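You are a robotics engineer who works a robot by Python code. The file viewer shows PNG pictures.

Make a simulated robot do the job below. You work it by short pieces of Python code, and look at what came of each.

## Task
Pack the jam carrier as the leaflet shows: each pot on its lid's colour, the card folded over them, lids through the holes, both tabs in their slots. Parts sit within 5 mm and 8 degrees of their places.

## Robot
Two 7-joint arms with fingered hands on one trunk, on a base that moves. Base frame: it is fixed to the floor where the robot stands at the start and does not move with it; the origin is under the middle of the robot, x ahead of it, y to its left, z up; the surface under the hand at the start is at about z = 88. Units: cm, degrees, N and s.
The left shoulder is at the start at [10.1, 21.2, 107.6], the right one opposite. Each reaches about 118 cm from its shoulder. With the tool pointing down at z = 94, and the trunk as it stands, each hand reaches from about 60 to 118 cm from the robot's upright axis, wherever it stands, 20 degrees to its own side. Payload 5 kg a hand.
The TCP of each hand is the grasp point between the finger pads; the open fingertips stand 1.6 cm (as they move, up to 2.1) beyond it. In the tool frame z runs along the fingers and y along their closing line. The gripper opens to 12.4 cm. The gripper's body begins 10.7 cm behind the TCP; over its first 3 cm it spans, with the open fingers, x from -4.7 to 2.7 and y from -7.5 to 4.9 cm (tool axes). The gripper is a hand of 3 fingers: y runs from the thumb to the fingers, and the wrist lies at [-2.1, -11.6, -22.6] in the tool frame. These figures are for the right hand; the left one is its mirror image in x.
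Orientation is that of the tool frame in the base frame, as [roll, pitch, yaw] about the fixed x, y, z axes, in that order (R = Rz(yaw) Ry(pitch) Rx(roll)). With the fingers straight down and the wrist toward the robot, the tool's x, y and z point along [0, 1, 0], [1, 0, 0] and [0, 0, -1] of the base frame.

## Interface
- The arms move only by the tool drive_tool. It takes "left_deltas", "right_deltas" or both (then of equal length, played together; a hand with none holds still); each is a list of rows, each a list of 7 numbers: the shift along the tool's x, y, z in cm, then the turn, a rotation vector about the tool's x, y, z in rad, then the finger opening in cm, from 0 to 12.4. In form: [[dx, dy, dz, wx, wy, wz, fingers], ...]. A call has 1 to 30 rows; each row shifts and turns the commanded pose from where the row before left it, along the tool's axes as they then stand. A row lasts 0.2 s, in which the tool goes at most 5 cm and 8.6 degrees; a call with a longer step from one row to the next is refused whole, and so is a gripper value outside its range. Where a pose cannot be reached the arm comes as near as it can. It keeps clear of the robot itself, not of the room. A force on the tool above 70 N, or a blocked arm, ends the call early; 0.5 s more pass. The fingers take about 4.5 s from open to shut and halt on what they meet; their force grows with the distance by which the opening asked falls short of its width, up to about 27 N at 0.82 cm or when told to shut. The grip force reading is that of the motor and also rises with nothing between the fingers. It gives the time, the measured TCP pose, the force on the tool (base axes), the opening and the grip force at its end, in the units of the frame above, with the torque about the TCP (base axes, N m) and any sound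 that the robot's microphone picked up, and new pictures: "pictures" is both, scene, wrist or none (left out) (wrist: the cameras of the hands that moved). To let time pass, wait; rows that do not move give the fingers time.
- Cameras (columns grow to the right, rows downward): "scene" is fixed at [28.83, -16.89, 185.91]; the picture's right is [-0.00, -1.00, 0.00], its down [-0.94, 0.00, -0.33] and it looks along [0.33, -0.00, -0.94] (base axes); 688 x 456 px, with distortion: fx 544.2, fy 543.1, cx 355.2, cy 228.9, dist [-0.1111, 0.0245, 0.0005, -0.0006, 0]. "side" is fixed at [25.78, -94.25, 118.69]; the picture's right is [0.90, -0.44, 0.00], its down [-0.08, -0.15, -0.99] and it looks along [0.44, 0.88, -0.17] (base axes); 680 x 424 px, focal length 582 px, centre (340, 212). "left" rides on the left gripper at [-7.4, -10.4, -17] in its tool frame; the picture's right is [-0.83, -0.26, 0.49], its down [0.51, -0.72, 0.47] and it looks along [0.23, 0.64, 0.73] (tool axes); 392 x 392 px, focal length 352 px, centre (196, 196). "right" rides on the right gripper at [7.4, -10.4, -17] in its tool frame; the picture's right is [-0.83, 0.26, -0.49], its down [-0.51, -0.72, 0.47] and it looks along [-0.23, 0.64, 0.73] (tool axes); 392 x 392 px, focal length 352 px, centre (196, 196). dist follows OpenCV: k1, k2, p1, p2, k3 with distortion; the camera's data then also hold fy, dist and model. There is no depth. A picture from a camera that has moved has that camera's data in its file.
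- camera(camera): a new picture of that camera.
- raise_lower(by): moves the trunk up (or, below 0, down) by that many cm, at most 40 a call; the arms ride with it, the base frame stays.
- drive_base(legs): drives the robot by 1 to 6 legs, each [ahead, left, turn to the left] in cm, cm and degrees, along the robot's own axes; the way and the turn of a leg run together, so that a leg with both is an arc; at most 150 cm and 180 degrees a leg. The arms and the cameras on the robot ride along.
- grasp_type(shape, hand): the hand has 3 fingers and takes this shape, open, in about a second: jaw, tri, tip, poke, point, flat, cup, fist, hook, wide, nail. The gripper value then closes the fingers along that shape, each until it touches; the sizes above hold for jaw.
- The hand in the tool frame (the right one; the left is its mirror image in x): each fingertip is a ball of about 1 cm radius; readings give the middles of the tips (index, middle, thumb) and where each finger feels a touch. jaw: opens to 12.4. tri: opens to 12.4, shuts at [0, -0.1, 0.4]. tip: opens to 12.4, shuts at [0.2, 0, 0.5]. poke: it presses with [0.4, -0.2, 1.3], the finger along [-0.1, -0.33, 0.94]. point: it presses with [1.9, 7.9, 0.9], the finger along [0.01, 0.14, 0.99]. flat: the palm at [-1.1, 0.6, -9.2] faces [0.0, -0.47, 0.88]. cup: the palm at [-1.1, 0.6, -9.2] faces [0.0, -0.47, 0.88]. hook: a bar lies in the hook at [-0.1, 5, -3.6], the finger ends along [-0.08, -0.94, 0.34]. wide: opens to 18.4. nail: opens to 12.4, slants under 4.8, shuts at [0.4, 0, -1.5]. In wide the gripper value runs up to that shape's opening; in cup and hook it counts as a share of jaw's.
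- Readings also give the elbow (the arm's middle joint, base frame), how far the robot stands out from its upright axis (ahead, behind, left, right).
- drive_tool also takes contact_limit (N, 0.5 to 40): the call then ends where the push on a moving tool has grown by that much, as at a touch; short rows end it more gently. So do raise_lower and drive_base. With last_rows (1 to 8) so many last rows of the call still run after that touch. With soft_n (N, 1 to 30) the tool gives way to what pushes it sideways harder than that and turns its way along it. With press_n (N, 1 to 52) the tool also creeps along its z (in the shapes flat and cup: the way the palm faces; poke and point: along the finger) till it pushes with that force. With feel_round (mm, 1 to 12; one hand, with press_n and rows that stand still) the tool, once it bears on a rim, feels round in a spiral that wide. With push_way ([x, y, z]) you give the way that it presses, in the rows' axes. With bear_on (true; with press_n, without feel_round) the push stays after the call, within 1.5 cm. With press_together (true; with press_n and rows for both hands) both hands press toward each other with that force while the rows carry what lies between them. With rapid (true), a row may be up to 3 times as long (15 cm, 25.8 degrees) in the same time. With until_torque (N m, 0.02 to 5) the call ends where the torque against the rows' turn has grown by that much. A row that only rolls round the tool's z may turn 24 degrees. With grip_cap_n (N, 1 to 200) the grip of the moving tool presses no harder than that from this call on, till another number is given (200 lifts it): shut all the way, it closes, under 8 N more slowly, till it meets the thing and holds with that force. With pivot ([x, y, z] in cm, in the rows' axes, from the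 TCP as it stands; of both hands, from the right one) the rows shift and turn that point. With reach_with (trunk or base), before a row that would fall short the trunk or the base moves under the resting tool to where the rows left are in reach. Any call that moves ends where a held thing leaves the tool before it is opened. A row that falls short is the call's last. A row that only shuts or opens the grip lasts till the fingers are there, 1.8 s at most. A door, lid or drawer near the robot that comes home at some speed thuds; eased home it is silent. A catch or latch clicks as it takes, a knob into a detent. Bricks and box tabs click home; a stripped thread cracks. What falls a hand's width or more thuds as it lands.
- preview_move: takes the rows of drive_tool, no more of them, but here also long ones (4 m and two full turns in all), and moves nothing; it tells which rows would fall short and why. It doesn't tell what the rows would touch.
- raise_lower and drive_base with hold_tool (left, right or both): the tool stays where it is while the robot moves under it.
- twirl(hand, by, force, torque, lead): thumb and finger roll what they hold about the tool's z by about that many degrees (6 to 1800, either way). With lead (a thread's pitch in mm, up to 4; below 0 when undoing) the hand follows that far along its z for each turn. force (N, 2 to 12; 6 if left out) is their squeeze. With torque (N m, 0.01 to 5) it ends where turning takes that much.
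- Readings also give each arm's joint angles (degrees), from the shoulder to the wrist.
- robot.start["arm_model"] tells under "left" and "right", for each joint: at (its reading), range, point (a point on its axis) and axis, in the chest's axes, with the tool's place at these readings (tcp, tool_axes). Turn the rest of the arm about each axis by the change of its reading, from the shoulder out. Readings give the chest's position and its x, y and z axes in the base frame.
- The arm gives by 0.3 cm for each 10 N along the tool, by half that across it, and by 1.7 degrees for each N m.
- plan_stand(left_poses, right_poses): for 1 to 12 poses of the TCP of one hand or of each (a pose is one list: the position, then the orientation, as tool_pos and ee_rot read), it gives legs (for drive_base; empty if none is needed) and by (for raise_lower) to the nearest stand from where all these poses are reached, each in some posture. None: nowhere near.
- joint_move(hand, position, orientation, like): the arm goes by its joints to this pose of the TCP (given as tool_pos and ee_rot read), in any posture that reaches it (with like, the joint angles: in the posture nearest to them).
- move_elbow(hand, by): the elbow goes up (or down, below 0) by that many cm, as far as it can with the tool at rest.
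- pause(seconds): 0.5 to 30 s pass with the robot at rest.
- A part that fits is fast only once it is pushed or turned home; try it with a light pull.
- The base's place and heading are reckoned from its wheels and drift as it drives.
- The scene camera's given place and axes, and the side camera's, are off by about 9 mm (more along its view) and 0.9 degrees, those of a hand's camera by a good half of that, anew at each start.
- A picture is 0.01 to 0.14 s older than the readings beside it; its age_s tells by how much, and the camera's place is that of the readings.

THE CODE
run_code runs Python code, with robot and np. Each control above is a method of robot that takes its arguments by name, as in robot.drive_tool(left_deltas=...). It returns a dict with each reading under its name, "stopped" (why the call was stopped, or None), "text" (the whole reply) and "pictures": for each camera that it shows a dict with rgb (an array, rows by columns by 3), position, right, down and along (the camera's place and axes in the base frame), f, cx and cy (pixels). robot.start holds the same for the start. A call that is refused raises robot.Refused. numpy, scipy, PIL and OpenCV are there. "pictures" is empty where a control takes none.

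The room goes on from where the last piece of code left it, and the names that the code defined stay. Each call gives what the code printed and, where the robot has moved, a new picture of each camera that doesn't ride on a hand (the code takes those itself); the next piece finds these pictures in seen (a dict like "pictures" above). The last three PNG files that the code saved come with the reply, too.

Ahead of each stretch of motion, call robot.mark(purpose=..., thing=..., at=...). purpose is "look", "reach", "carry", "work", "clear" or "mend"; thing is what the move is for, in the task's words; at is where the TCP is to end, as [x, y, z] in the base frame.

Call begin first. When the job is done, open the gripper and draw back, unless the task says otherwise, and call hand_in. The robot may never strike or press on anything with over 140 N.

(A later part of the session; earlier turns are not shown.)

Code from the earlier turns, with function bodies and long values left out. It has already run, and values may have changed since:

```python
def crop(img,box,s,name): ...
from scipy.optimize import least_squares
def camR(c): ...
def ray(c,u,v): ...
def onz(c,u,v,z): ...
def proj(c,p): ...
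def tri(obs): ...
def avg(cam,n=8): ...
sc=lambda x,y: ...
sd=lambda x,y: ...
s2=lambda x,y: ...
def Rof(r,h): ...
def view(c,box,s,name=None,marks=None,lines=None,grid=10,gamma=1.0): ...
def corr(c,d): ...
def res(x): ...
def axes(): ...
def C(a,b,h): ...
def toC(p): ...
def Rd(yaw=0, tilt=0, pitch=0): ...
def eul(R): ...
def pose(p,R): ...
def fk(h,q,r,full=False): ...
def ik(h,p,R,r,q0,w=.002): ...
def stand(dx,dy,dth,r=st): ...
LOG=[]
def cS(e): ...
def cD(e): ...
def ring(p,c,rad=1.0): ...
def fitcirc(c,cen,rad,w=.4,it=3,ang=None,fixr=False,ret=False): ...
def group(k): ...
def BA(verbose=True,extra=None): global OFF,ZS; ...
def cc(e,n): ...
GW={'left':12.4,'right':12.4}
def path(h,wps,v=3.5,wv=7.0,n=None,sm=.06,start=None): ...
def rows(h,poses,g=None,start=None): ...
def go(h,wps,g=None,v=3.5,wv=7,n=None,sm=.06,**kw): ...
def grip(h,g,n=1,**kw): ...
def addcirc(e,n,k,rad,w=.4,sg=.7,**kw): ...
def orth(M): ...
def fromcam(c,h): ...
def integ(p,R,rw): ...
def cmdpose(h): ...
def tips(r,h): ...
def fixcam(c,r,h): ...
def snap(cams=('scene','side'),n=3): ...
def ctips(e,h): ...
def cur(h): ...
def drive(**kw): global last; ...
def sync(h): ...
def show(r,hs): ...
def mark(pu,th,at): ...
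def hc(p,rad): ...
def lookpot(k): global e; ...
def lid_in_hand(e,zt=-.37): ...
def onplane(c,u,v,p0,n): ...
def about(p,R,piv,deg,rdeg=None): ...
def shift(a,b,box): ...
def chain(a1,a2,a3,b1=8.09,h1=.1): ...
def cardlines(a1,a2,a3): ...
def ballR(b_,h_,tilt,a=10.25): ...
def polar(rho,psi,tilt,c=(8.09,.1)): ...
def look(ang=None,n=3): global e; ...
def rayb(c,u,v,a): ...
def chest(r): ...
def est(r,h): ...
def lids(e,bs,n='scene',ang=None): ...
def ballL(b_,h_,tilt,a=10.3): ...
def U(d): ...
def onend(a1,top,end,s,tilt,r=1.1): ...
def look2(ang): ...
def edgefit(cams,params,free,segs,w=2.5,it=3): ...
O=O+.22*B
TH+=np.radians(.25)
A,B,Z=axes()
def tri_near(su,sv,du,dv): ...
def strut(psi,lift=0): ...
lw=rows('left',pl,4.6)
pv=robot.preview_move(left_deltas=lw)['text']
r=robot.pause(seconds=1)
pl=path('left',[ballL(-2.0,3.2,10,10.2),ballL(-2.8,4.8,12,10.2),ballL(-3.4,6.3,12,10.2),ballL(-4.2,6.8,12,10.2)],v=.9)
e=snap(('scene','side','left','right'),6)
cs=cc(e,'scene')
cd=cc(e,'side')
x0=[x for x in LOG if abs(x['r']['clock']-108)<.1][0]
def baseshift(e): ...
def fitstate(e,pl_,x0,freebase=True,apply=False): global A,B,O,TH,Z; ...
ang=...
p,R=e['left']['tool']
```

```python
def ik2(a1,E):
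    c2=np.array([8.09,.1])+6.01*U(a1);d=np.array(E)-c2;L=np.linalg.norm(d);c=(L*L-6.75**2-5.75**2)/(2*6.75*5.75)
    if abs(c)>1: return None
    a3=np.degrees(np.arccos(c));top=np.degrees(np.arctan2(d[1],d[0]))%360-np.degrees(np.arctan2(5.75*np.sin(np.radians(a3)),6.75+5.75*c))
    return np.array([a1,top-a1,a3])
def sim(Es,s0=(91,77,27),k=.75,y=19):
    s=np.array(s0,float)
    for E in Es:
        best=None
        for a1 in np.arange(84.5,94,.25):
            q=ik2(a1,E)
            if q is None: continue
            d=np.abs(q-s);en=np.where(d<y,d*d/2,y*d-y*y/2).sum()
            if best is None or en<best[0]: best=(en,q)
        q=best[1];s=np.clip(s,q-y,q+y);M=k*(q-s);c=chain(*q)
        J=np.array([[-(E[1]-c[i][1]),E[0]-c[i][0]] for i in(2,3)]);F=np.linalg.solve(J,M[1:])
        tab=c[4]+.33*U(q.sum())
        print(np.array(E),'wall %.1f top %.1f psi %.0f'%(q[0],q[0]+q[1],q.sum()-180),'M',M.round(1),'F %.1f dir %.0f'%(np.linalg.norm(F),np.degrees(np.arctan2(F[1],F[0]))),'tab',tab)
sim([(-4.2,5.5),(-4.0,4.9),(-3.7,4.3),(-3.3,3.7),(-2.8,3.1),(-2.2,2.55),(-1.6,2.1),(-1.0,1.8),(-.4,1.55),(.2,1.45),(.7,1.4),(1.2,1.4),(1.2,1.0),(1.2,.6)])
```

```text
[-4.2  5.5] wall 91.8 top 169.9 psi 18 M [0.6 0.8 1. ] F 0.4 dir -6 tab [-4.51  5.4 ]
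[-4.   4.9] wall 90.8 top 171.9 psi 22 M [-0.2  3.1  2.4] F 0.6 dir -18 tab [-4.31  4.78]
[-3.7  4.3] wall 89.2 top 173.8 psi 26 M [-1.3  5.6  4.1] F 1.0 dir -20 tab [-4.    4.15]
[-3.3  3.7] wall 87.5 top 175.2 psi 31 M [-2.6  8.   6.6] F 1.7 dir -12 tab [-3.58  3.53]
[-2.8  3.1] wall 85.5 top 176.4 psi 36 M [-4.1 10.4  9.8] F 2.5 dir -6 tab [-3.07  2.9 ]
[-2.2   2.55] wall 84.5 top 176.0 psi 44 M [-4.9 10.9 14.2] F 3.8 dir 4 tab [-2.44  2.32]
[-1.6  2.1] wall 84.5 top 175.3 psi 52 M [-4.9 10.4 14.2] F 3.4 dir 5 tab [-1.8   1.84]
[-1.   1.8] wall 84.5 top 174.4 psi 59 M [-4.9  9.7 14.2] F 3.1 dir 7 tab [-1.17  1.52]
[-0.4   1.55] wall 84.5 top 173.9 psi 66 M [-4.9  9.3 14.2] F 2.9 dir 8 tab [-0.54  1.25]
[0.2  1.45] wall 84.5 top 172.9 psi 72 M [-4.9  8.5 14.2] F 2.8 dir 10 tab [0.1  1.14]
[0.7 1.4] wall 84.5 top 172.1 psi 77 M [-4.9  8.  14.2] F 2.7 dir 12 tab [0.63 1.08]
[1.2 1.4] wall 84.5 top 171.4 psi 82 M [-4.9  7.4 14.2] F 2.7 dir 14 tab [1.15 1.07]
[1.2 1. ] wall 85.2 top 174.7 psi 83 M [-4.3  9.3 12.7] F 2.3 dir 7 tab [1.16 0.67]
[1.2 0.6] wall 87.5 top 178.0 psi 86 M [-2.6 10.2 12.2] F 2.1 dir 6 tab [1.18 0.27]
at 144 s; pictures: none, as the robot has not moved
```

```python
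mark('reach','card, edge of the end panel',ballL(-5.5,5.5,12,10.15)[0])
pl=[ballL(b_,h_,12,10.15) for b_,h_ in[(-4.6,6.75),(-5.1,6.6),(-5.55,6.2),(-5.65,5.8),(-5.6,5.5)]]
drive(left_deltas=rows('left',pl))
e=snap(('scene','side','left'),6)
def views(ang=None):
    L=cardlines(*ang) if ang is not None else None
    view(cc(e,'scene'),(145,195,245,340),7,'a.png',None,L and L[:2],grid=5,gamma=.8)
    view(cc(e,'side'),(152,228,215,292),14,'b.png',ctips(e,'left'),L and L[:1],grid=5,gamma=.6)
    view(cc(e,'left'),(0,0,392,392),2.5,'c.png',None,L,grid=20)
views((91,79,27));print([toC(t) for t in ctips(e,'left')],chain(91,79,27))
```

```text
resync left [-0.02 -0.1   0.07]
t 145.0 stopped: None {'right_still pressing with': 16, 'right_touch': [[-0.57, 2.79, 1.46], None, [-0.57, -3.0, 1.55]]}
  left [53.45 20.16 92.28] card [10.04 -6.12  4.23] lag [-0.07 -0.04  0.06] [179.8 -11.9 101.3] F [0.0, -0.4, 0.4] T [0.01, -0.02, 0.06] w 2.11 0.1 [[-0.5, 2.02, -1.48], [1.29, -0.53, -5.75], [-0.26, -2.14, -1.58]] [139.3, 33.8, -93.6, 123.4, 63.1, -97.4, 84.8]
[array([12.06, -5.34,  5.6 ]), array([ 9.49, -6.22, 10.14]), array([ 7.9 , -5.57,  5.74])] [array([0. , 0.1]), array([8.09, 0.1 ]), array([7.99, 6.11]), array([1.34, 7.28]), array([-4.16,  5.6 ])]
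at 145 s; pictures: scene, side, a.png, b.png, c.png
```

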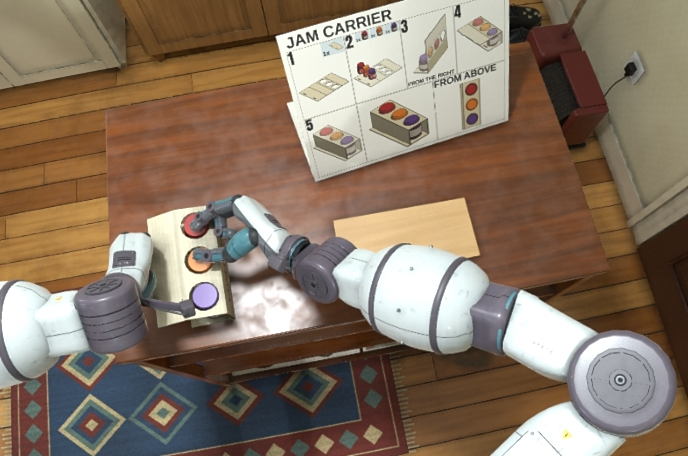

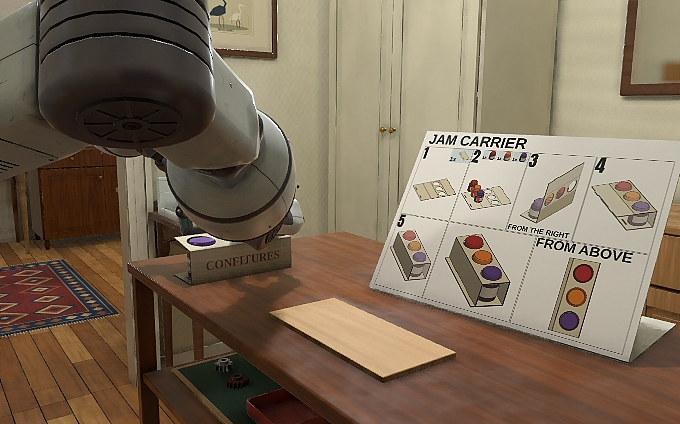

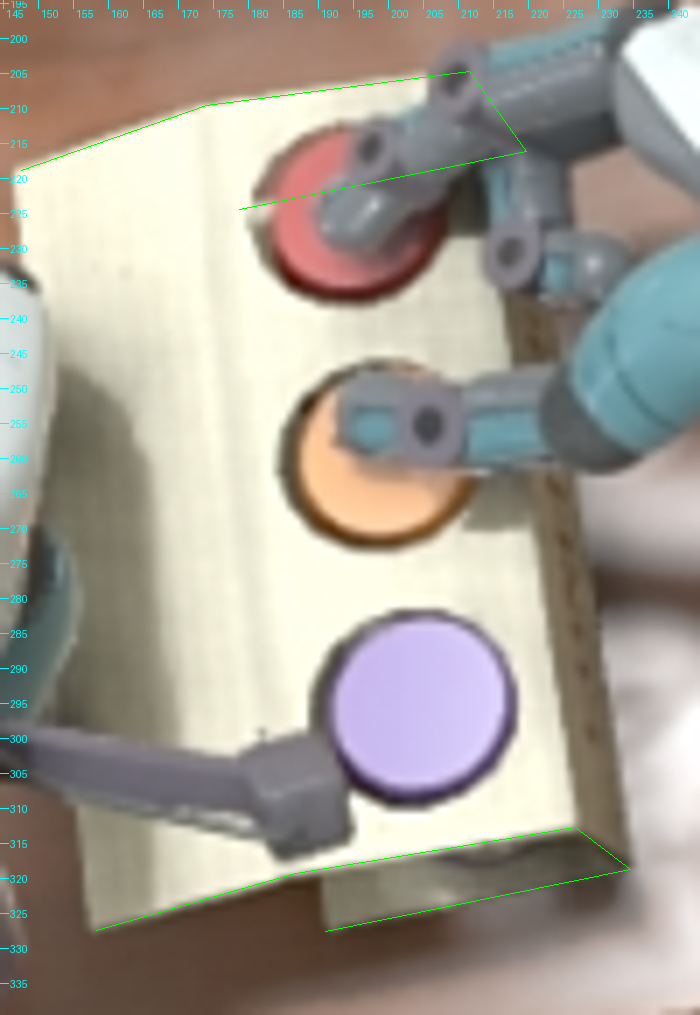

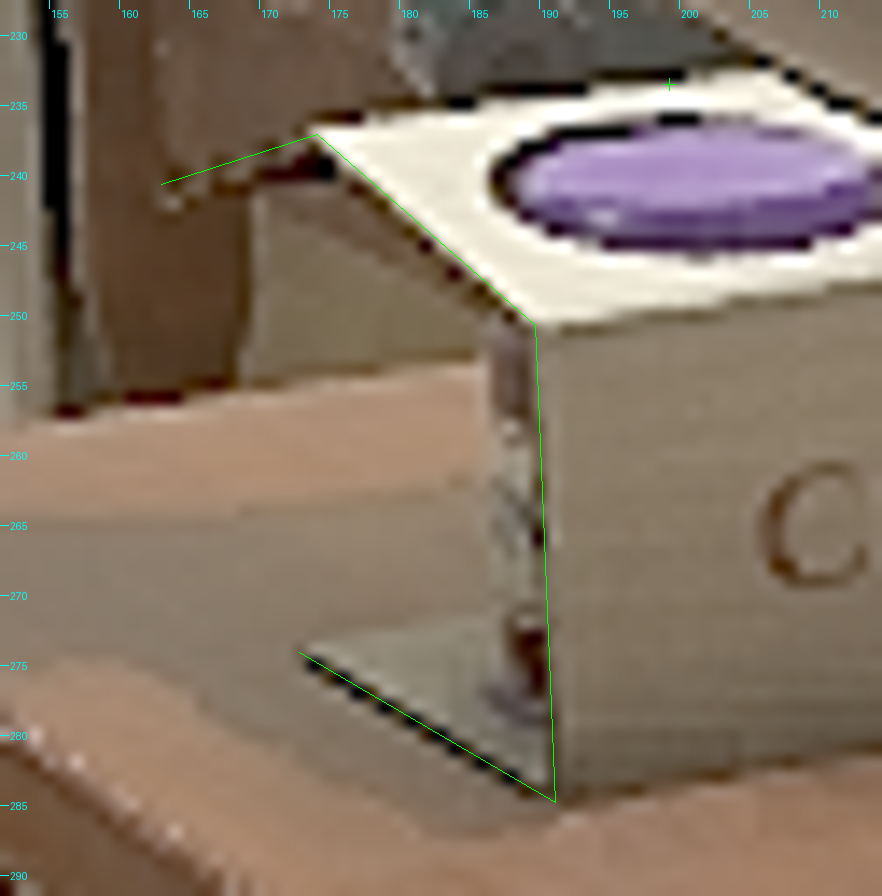

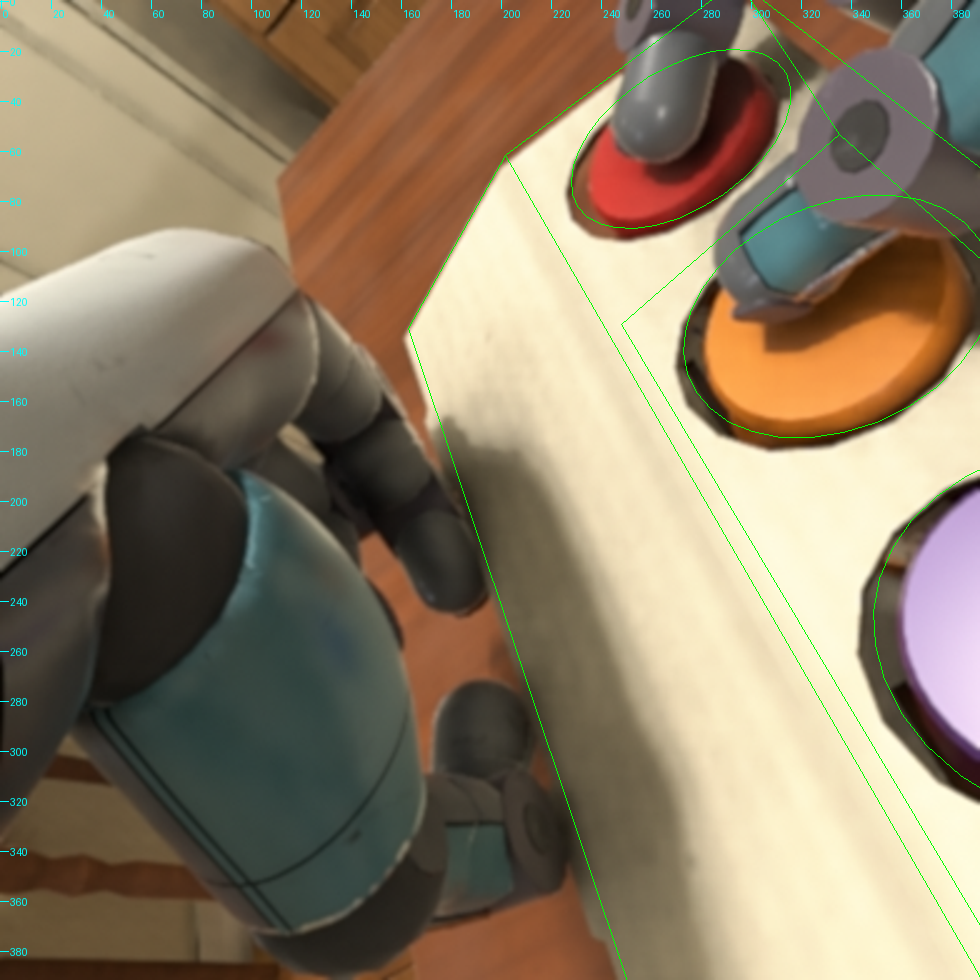

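```python
mark('work','card: fold the end panel in',ballL(.1,1.4,-8)[0])
def edgeL(b_,h_,t_): return ballL(b_-1.12,h_+.02+np.radians(t_-12)*.9,t_,10.2)
pl=[edgeL(*q) for q in[(-4.3,5.35,12),(-4.05,5.15,12),(-3.75,4.6,12),(-3.3,3.8,12),(-2.8,3.15,9),(-2.3,2.65,5),(-1.85,2.3,2),(-1.6,2.15,1)]]
drive(left_deltas=rows('left',pl),contact_limit=9)
e=snap(('scene','side','left'),4)
q=ik2(85,(-1.6,2.15));views(q);print(q,[toC(t) for t in ctips(e,'left')])
```

```text
resync left [ 0.1  -0.18  0.06]
t 147.8 stopped: None {'left_touch': [[-1.16, 1.94, -1.41], None, [-1.15, -2.12, -1.48]], 'right_still pressing with': 16, 'right_touch': [[-0.58, 2.7, 1.37], None, [-0.55, -3.0, 1.48]]}
  left [54.04 17.42 88.47] card [10.07 -3.31  0.42] lag [-0.1   0.18 -0.06] [-179.9   -1.1  101.8] F [-0.8, 4.2, -1.0] T [-0.06, -0.01, 0.08] w 2.08 0.0 [[-0.52, 2.07, -1.37], [1.29, -0.53, -5.75], [-0.23, -2.11, -1.57]] [133.7, 35.6, -92.6, 124.6, 58.6, -89.7, 91.1]
[85.   89.64 57.95] [array([12.14, -2.8 ,  1.79]), array([ 9.54, -4.51,  6.21]), array([ 7.96, -3.06,  2.  ])]
at 148 s; pictures: scene, side, a.png, b.png, c.png
```

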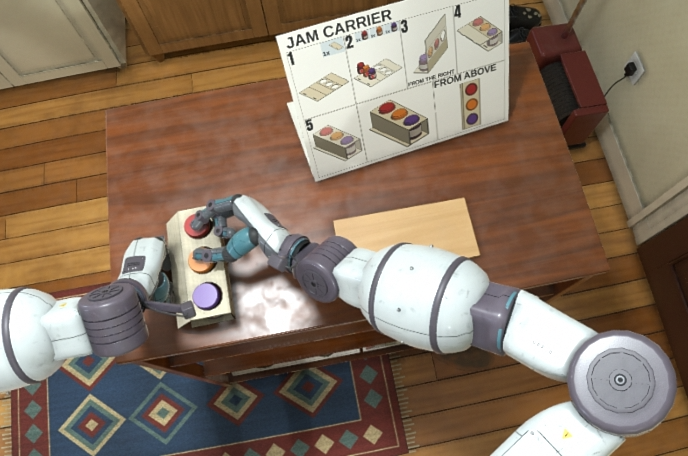

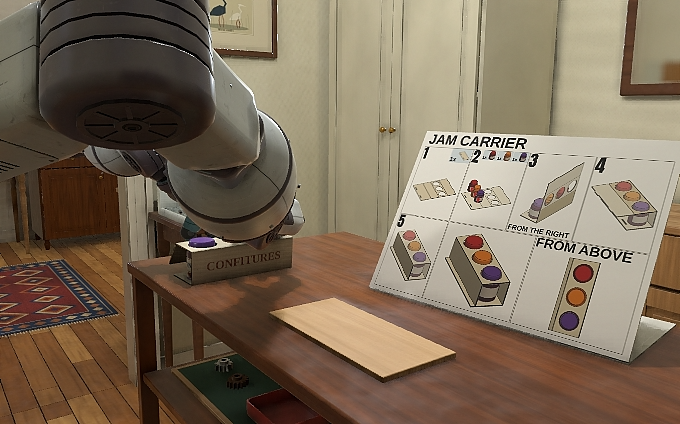

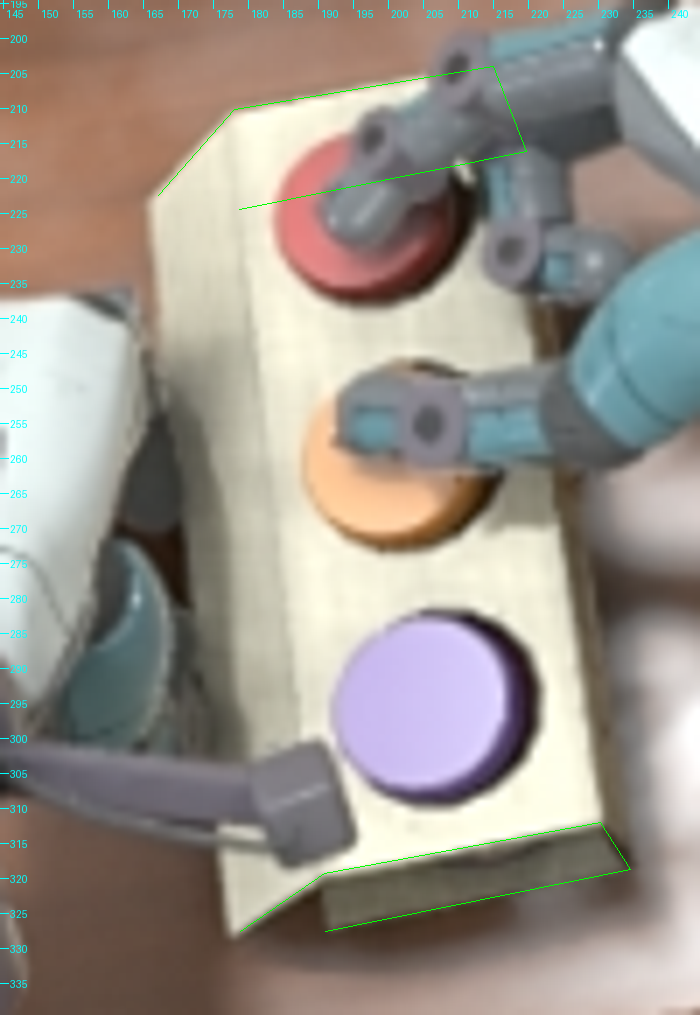

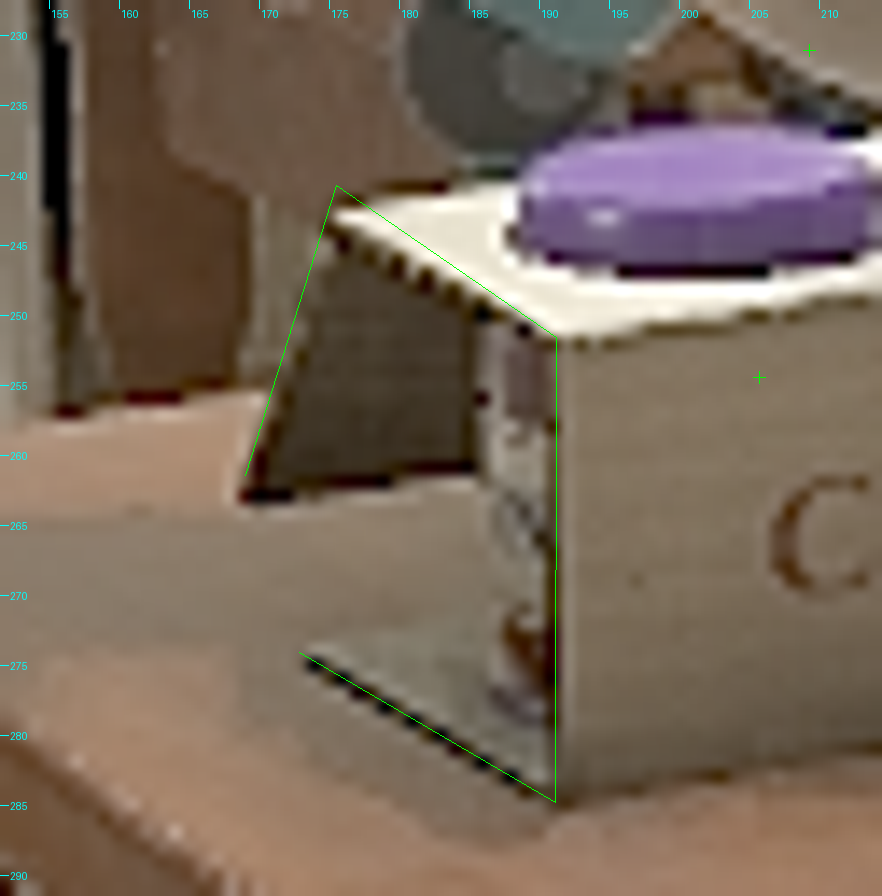

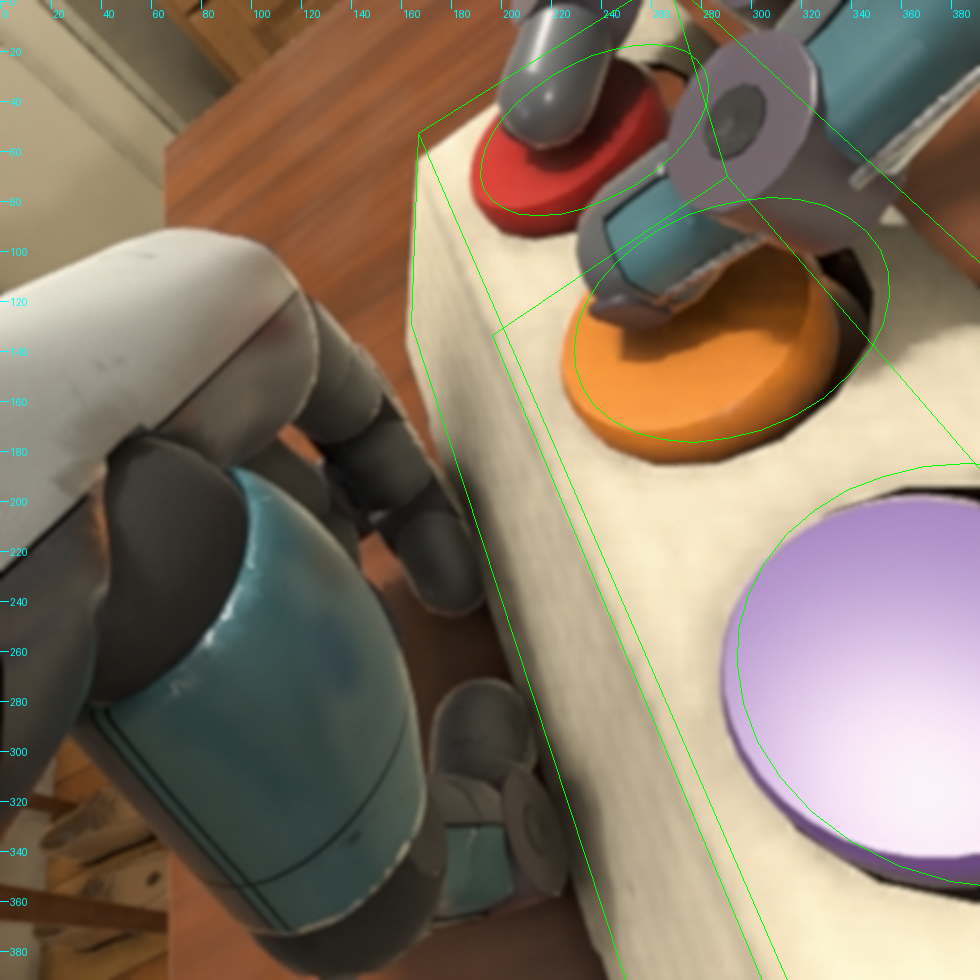

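```python
pl=[ballL(b_,h_,t_,10.25) for b_,h_,t_ in[(-2.4,1.85,1),(-1.9,1.68,1),(-1.3,1.56,1),(-.7,1.52,1),(-.1,1.5,1),(.4,1.5,1),(.7,1.5,1),(.85,1.5,1)]]
drive(left_deltas=rows('left',pl),contact_limit=5)
r=robot.pause(seconds=1);last=r;show(r,['left','right'])
e=snap(('scene','side','left'),4)
q=ik2(85,(1.7,1.4));views(q);print(q,[toC(t) for t in ctips(e,'left')])
```

```text
resync left [-0.09 -0.12  0.12]
t 149.5 stopped: stopped in row 6 (left hand): the force on the tool changed by as much as was asked; the commanded pose now lies on the row's line, as far along as the tool got {'left_touch': [[-1.21, 1.96, -1.08], None, [-1.2, -1.73, -0.88]], 'right_still pressing with': 16, 'right_touch': [[-0.6, 2.81, 1.48], None, [-0.57, -2.93, 1.5]], 'stopped in row 6 (left hand)': "the force on the tool changed by as much as was asked; the commanded pose now lies on the row's line, as far along as the tool got"}
  left [54.74 15.47 87.96] card [10.36 -1.26 -0.09] lag [ 0.09  0.12 -0.12] [-180.    -1.   101.8] F [-1.6, 2.9, -0.2] T [-0.02, -0.01, 0.01] w 1.93 0.0 [[-0.52, 2.07, -1.37], [1.29, -0.53, -5.75], [-0.22, -2.13, -1.74]] [133.1, 33.0, -92.9, 123.1, 57.9, -89.9, 92.2]
t 150.5 stopped: None {'left_mean force': [-0.81, 2.56, -0.12], 'left_touch': [[-1.33, 2.05, -1.15], None, [-1.23, -1.74, -0.89]], 'right_mean force': [0.35, -1.26, 16.54], 'right_still pressing with': 16, 'right_touch': [[-0.63, 2.77, 1.57], None, [-0.58, -3.01, 1.58]]}
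  left [54.71 15.42 88.02] card [10.32 -1.22 -0.03] lag [ 0.06  0.07 -0.05] [-179.9   -1.1  101.8] F [-0.3, 2.7, 0.4] T [-0.03, -0.03, 0.03] w 2.06 0.0 [[-0.44, 2.0, -1.48], [1.29, -0.53, -5.75], [-0.22, -2.13, -1.74]] [133.2, 32.9, -92.9, 123.1, 58.0, -90.0, 92.2]
  right [59.24  9.64 96.25] card [13.62  5.34  8.2 ] lag [-0.01 -0.07  0.85] [-179.1  -67.    99.1] F [0.8, -1.4, 15.7] T [0.13, 0.28, 0.07] w 2.97 0.1 [[0.08, 2.6, 0.61], [-1.26, -0.4, -5.72], [0.14, -2.72, 0.39]] [-16.0, 122.5, 38.3, 123.5, 128.4, 8.7, 45.9]
[85.   85.99 96.55] [array([12.31, -0.8 ,  1.42]), array([ 9.77, -2.43,  5.73]), array([ 8.18, -0.99,  1.69])]
at 151 s; pictures: scene, side, a.png, b.png, c.png
```

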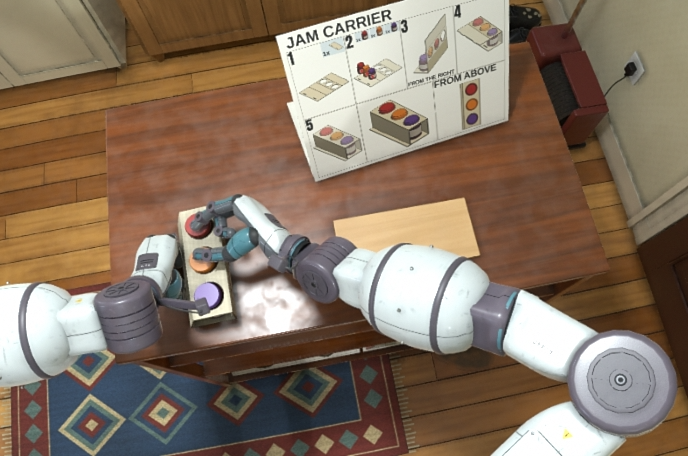

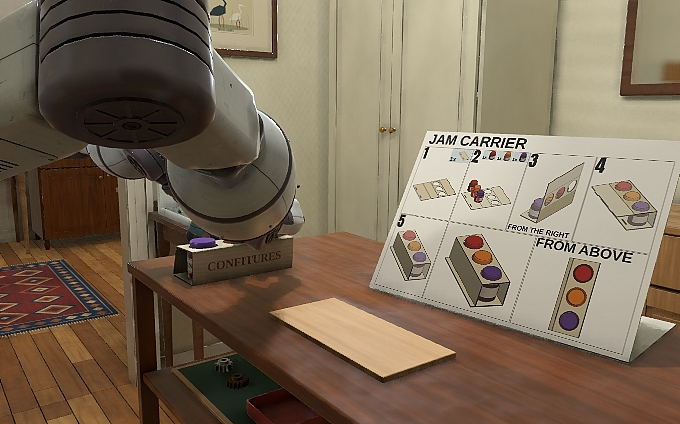

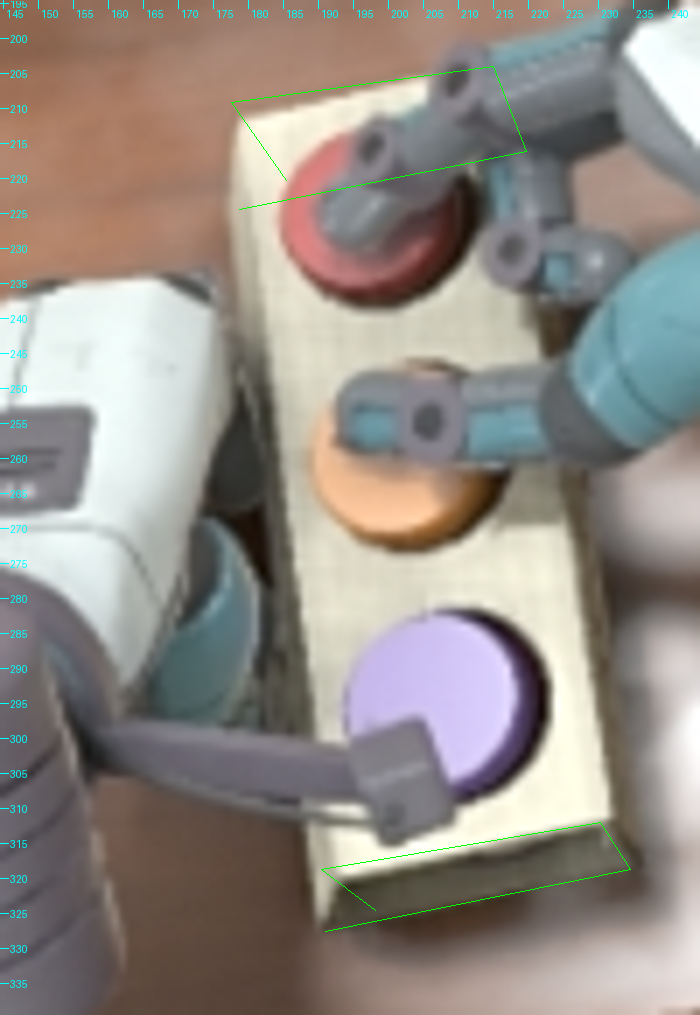

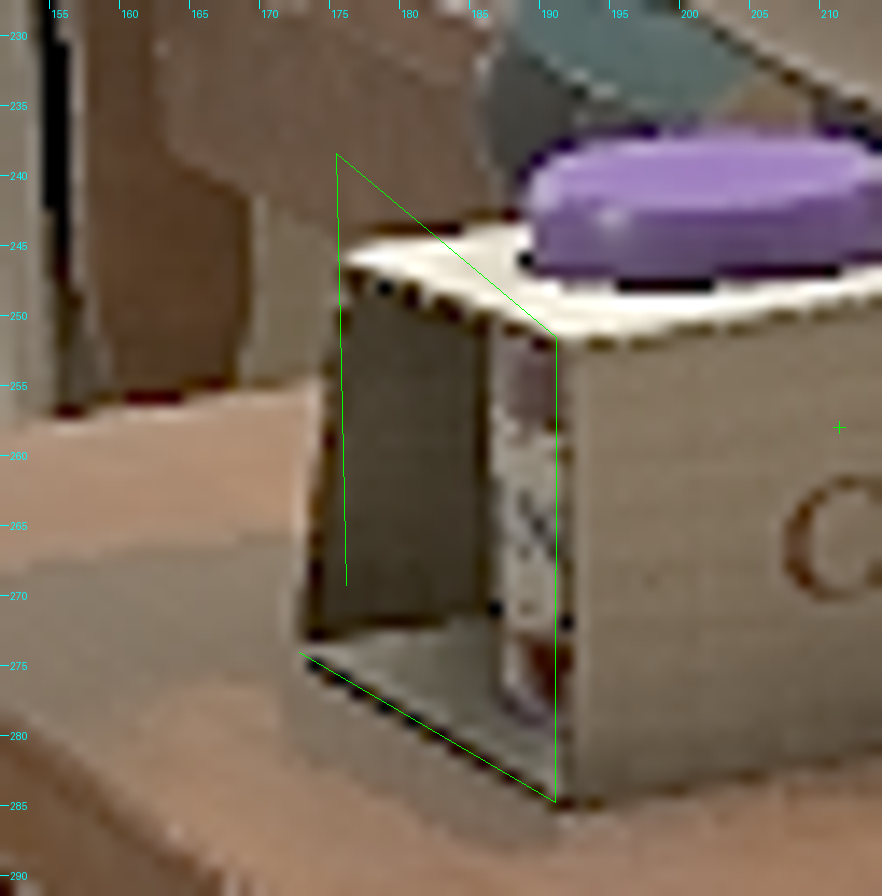

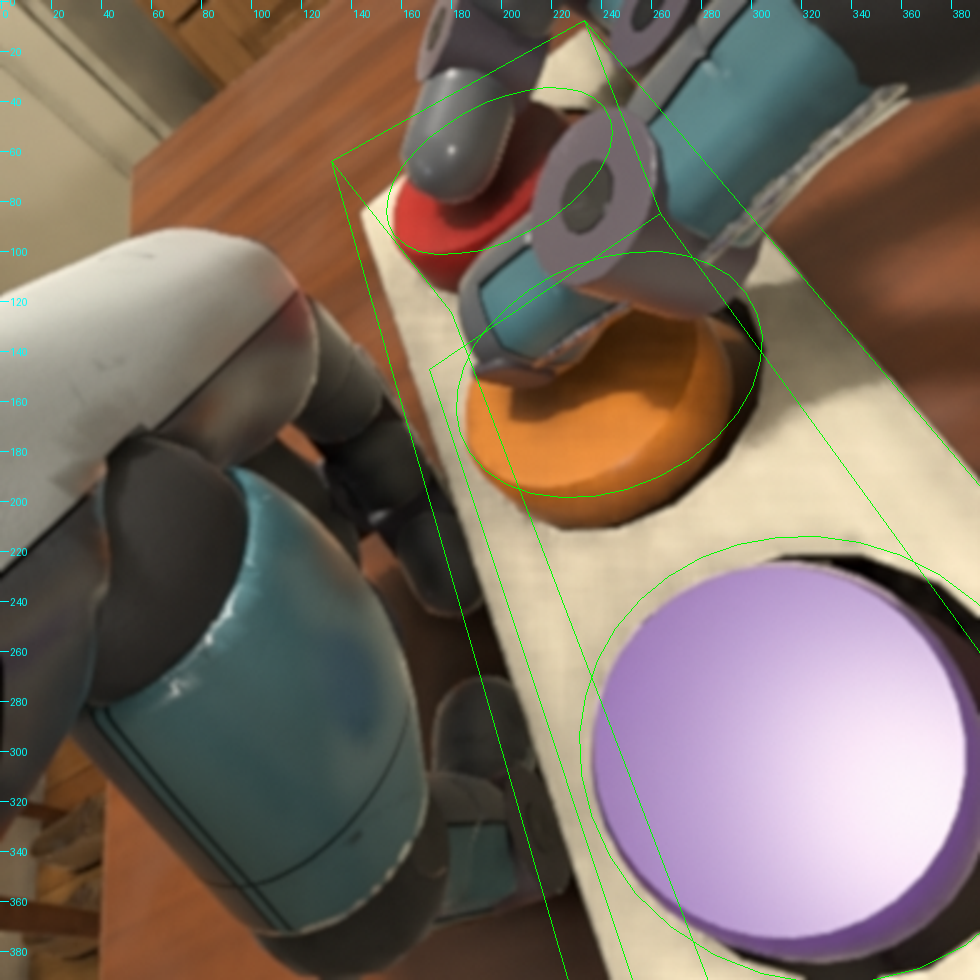

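```python
e=snap(('scene','side','left','right'),10)
view(cc(e,'scene'),(175,300,245,340),16,'a.png',None,None,grid=5,gamma=.7)
view(cc(e,'side'),(162,238,202,292),19,'b.png',None,None,grid=5,gamma=.55)
view(cc(e,'left'),(130,70,270,392),3.2,'c.png',None,None,grid=20,gamma=.5)
```

```text
at 151 s; pictures: a.png, b.png, c.png
```

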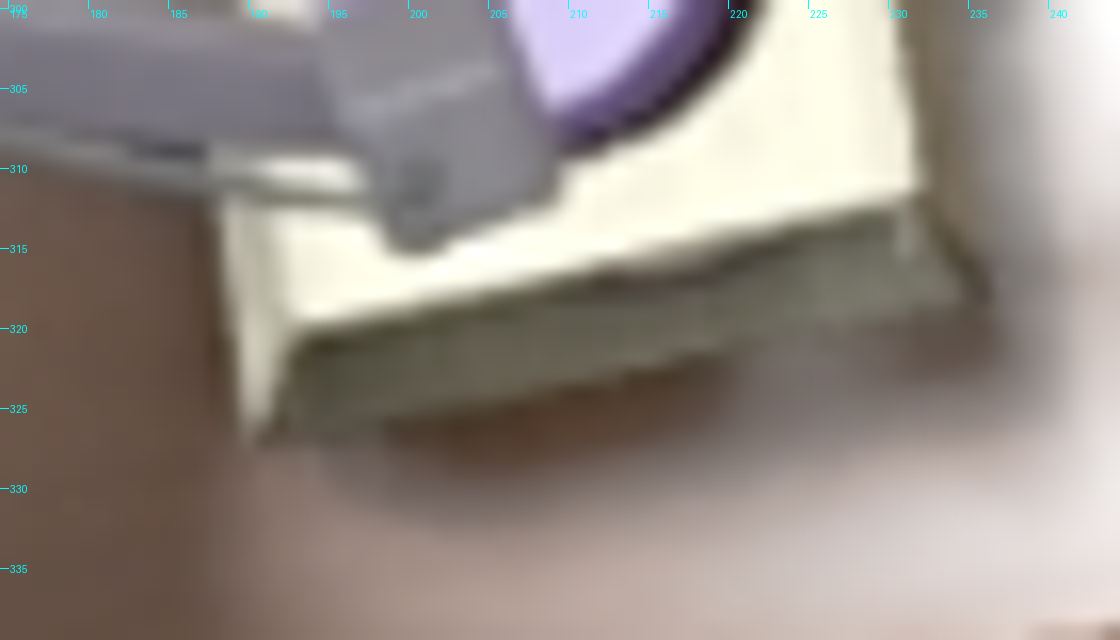

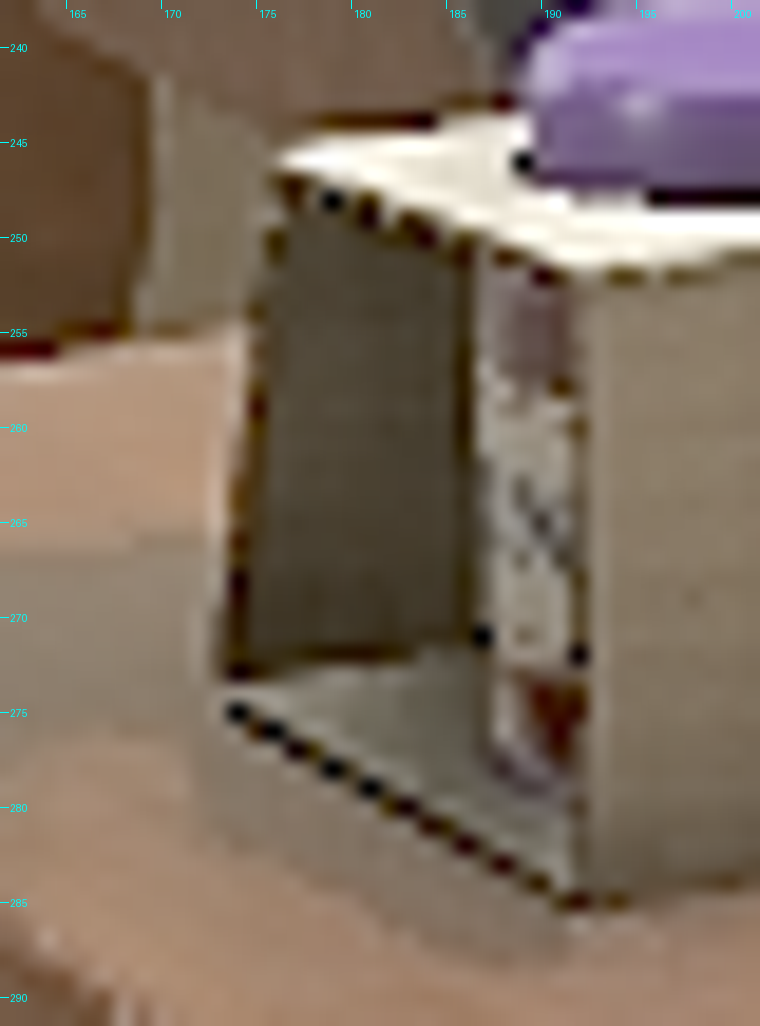

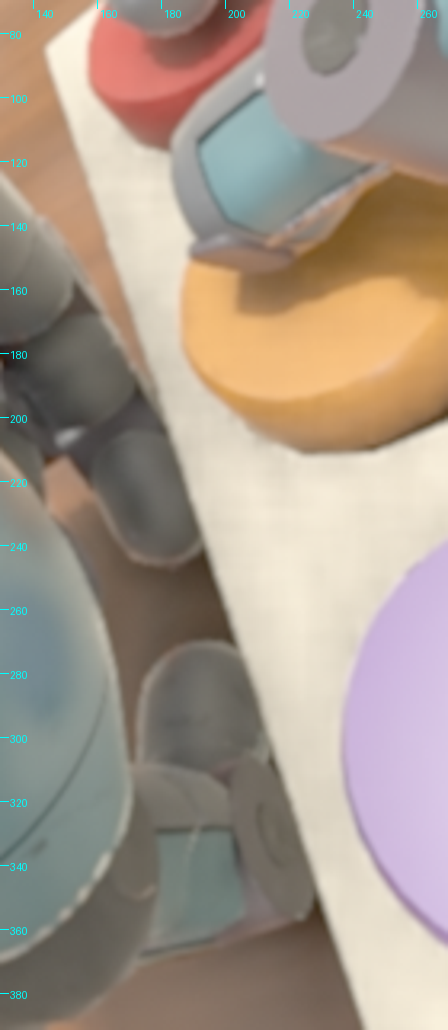

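```python
ang=fitstate(e,[('scene',0,4,(190,327.2)),('scene',0,3,(191.8,320.4)),('scene',0,2,(232.3,311.3)),('scene',0,1,(236.2,318)),('scene',20.4,3,(178.5,211.7)),
('side',0,4,(173.2,273.2)),('side',0,3,(175.8,246)),('side',0,2,(192,251.6)),('side',0,1,(192,285.5)),('side',0,0,(173.7,274.2)),('left',20.4,3,(143.7,84.5))],[84,98,70],apply=True)
mark('mend','card, edge of the end panel',ballL(-3.8,2.9,0)[0])
pl=[ballL(b_,h_,0,10.25) for b_,h_ in[(-1.4,1.65),(-2.0,2.05),(-2.7,2.6),(-3.3,3.0),(-3.75,3.0),(-3.9,2.9)]]
drive(left_deltas=rows('left',pl))
e=snap(('scene','side','left'),6);views((91,79,58));print([toC(t) for t in ctips(e,'left')],chain(91,79,58))
LD=lids(e,(4.8,4.8,4.8),ang=(60,250))
```

```text
base [0.01 0.22 0.48] angles [86.2  97.17 67.07] [ 86.2  183.37 250.44] pts [[8.49, 6.1], [1.75, 5.7], [-0.18, 0.28]] res [ 0.7  0.5  1.5 -0.7 -2.3 -0.1 -0.   0.   0.5  0.6 -0.9 -0.5  0.3 -0.1  0.3 -0.7  0.6  0.  -0.7 -0.6 -0.1 -1.1]
  resync left [ 0.05 -0.01 -0.07]
t 152.3 stopped: None {'left_touch': [[-1.1, 2.01, -0.76], None, None], 'right_still pressing with': 16, 'right_touch': [[-0.65, 2.74, 1.51], None, [-0.62, -3.0, 1.64]]}
  left [54.03 18.19 89.61] card [10.23 -4.21  1.56] lag [-0.07 -0.02  0.24] [-179.9    0.2  101.8] F [0.3, 0.5, 0.7] T [-0.04, -0.05, 0.04] w 2.07 0.0 [[-0.44, 2.0, -1.48], [1.29, -0.53, -5.75], [-0.22, -2.13, -1.74]] [133.5, 37.4, -91.1, 125.1, 59.3, -89.0, 90.1]
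[array([12.22, -3.78,  3.04]), array([ 9.71, -5.54,  7.31]), array([ 8.09, -4.02,  3.3 ])] [array([0. , 0.1]), array([8.09, 0.1 ]), array([7.99, 6.11]), array([1.34, 7.28]), array([-2.51,  3.01])]
scene [3.56 4.9  7.15] 47
scene [10.12  4.86  7.15] 43
scene [16.71  4.91  7.15] 40
at 152 s; pictures: scene, side, a.png, b.png, c.png
```

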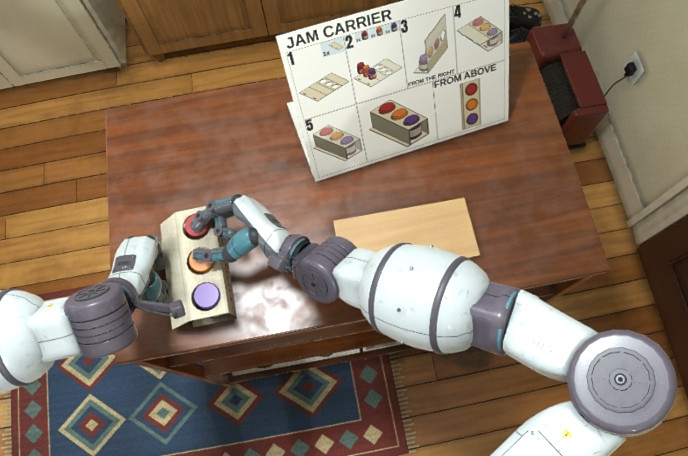

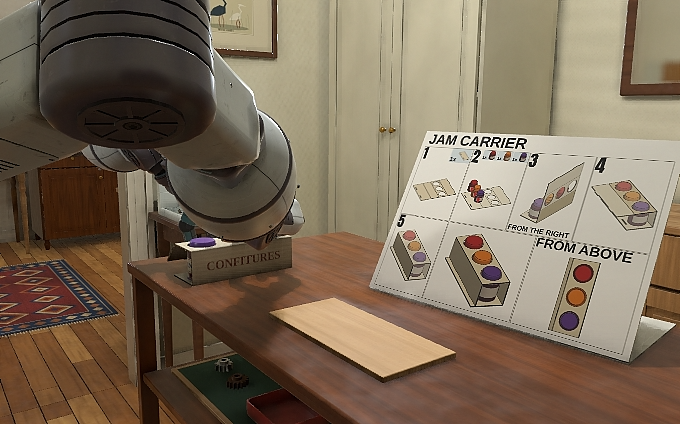

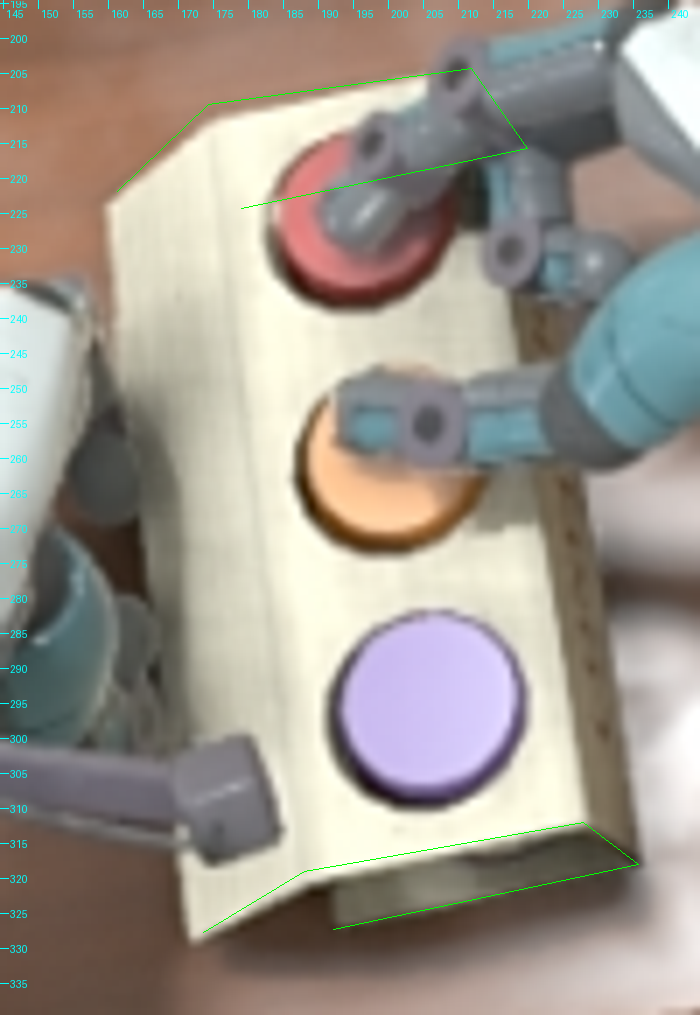

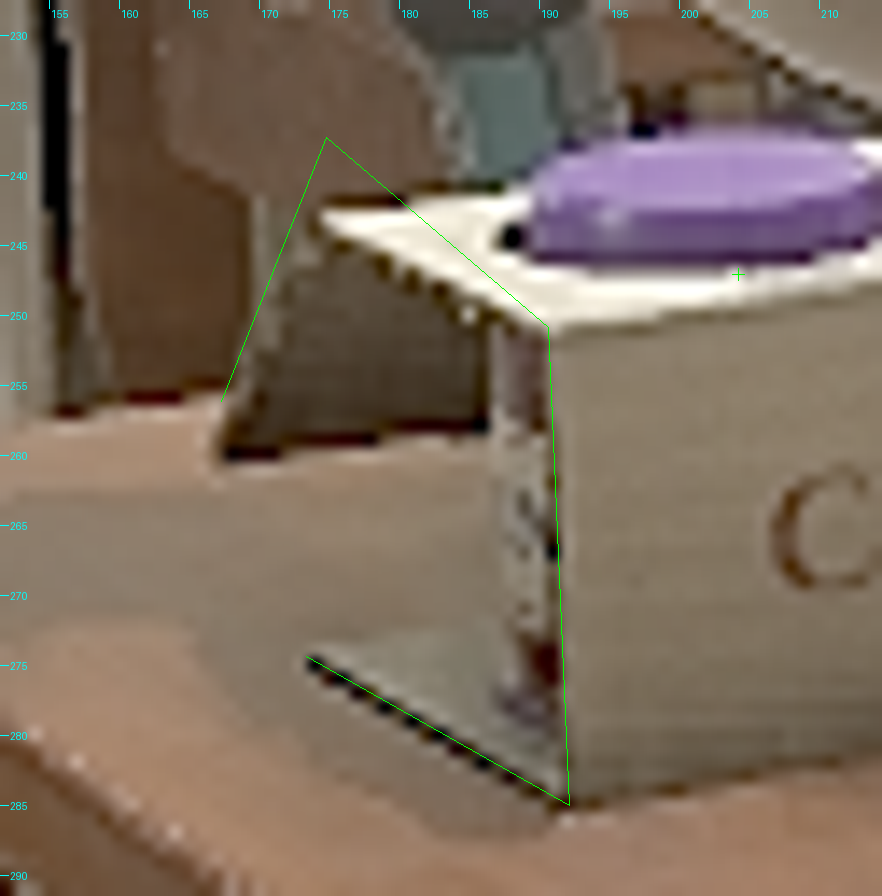

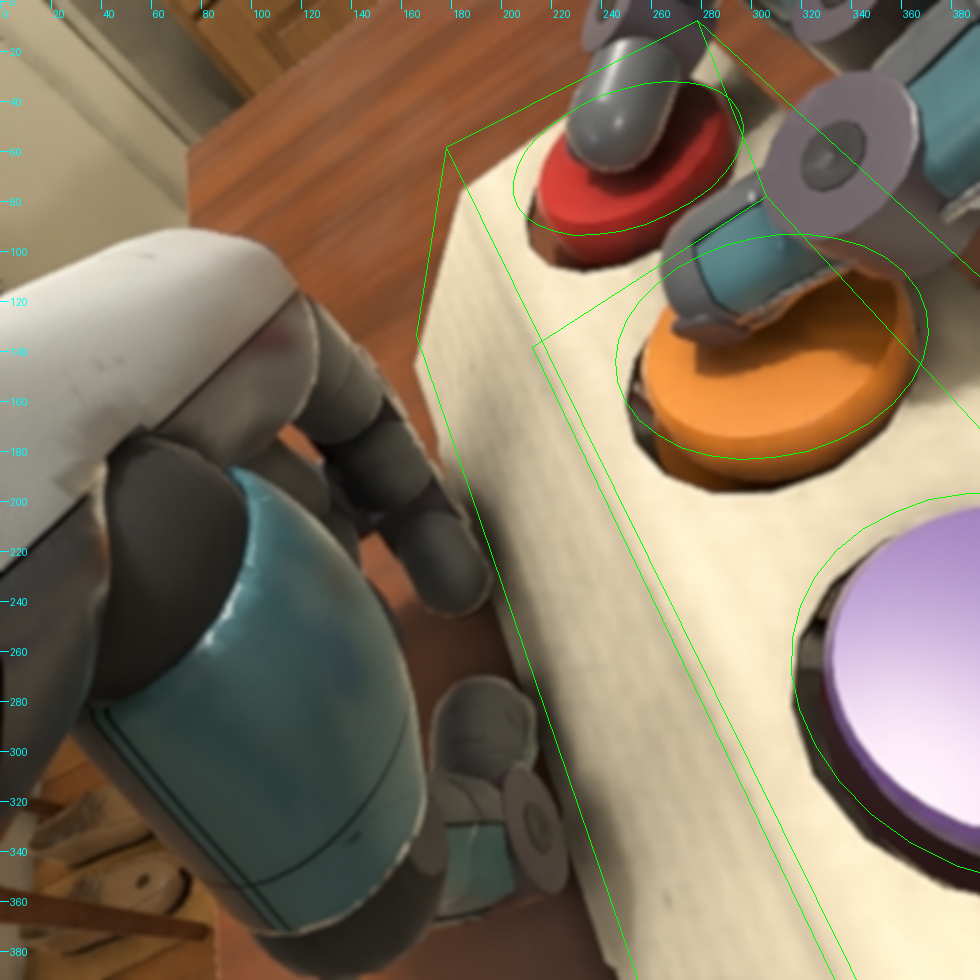

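```python
pl=[ballL(b_,h_,0,10.25) for b_,h_ in[(-4.25,2.9),(-4.6,2.85),(-4.7,2.8)]]
drive(left_deltas=rows('left',pl))
e=snap(('scene','side','left'),6);views((92,80,50));print([toC(t) for t in ctips(e,'left')],chain(92,80,50))
```

```text
t 153.4 stopped: None {'left_touch': [[-0.54, 4.26, -2.4], None, None], 'right_still pressing with': 16, 'right_touch': [[-0.59, 2.71, 1.5], None, [-0.6, -2.83, 1.57]]}
  left [53.88 19.03 89.49] card [10.26 -5.05  1.44] lag [0.01 0.03 0.14] [179.9   0.1 101.9] F [-0.6, 0.5, 0.6] T [-0.02, -0.01, 0.04] w 2.03 0.2 [[-0.56, 1.95, -1.35], [1.29, -0.53, -5.75], [-0.22, -2.13, -1.74]] [134.2, 38.4, -92.0, 125.6, 59.3, -88.3, 90.0]
[array([12.19, -4.53,  2.8 ]), array([ 9.71, -6.39,  7.19]), array([ 8.11, -4.87,  3.19])] [array([0. , 0.1]), array([8.09, 0.1 ]), array([7.88, 6.11]), array([1.2 , 7.05]), array([-3.08,  3.2 ])]
at 153 s; pictures: scene, side, a.png, b.png, c.png
```

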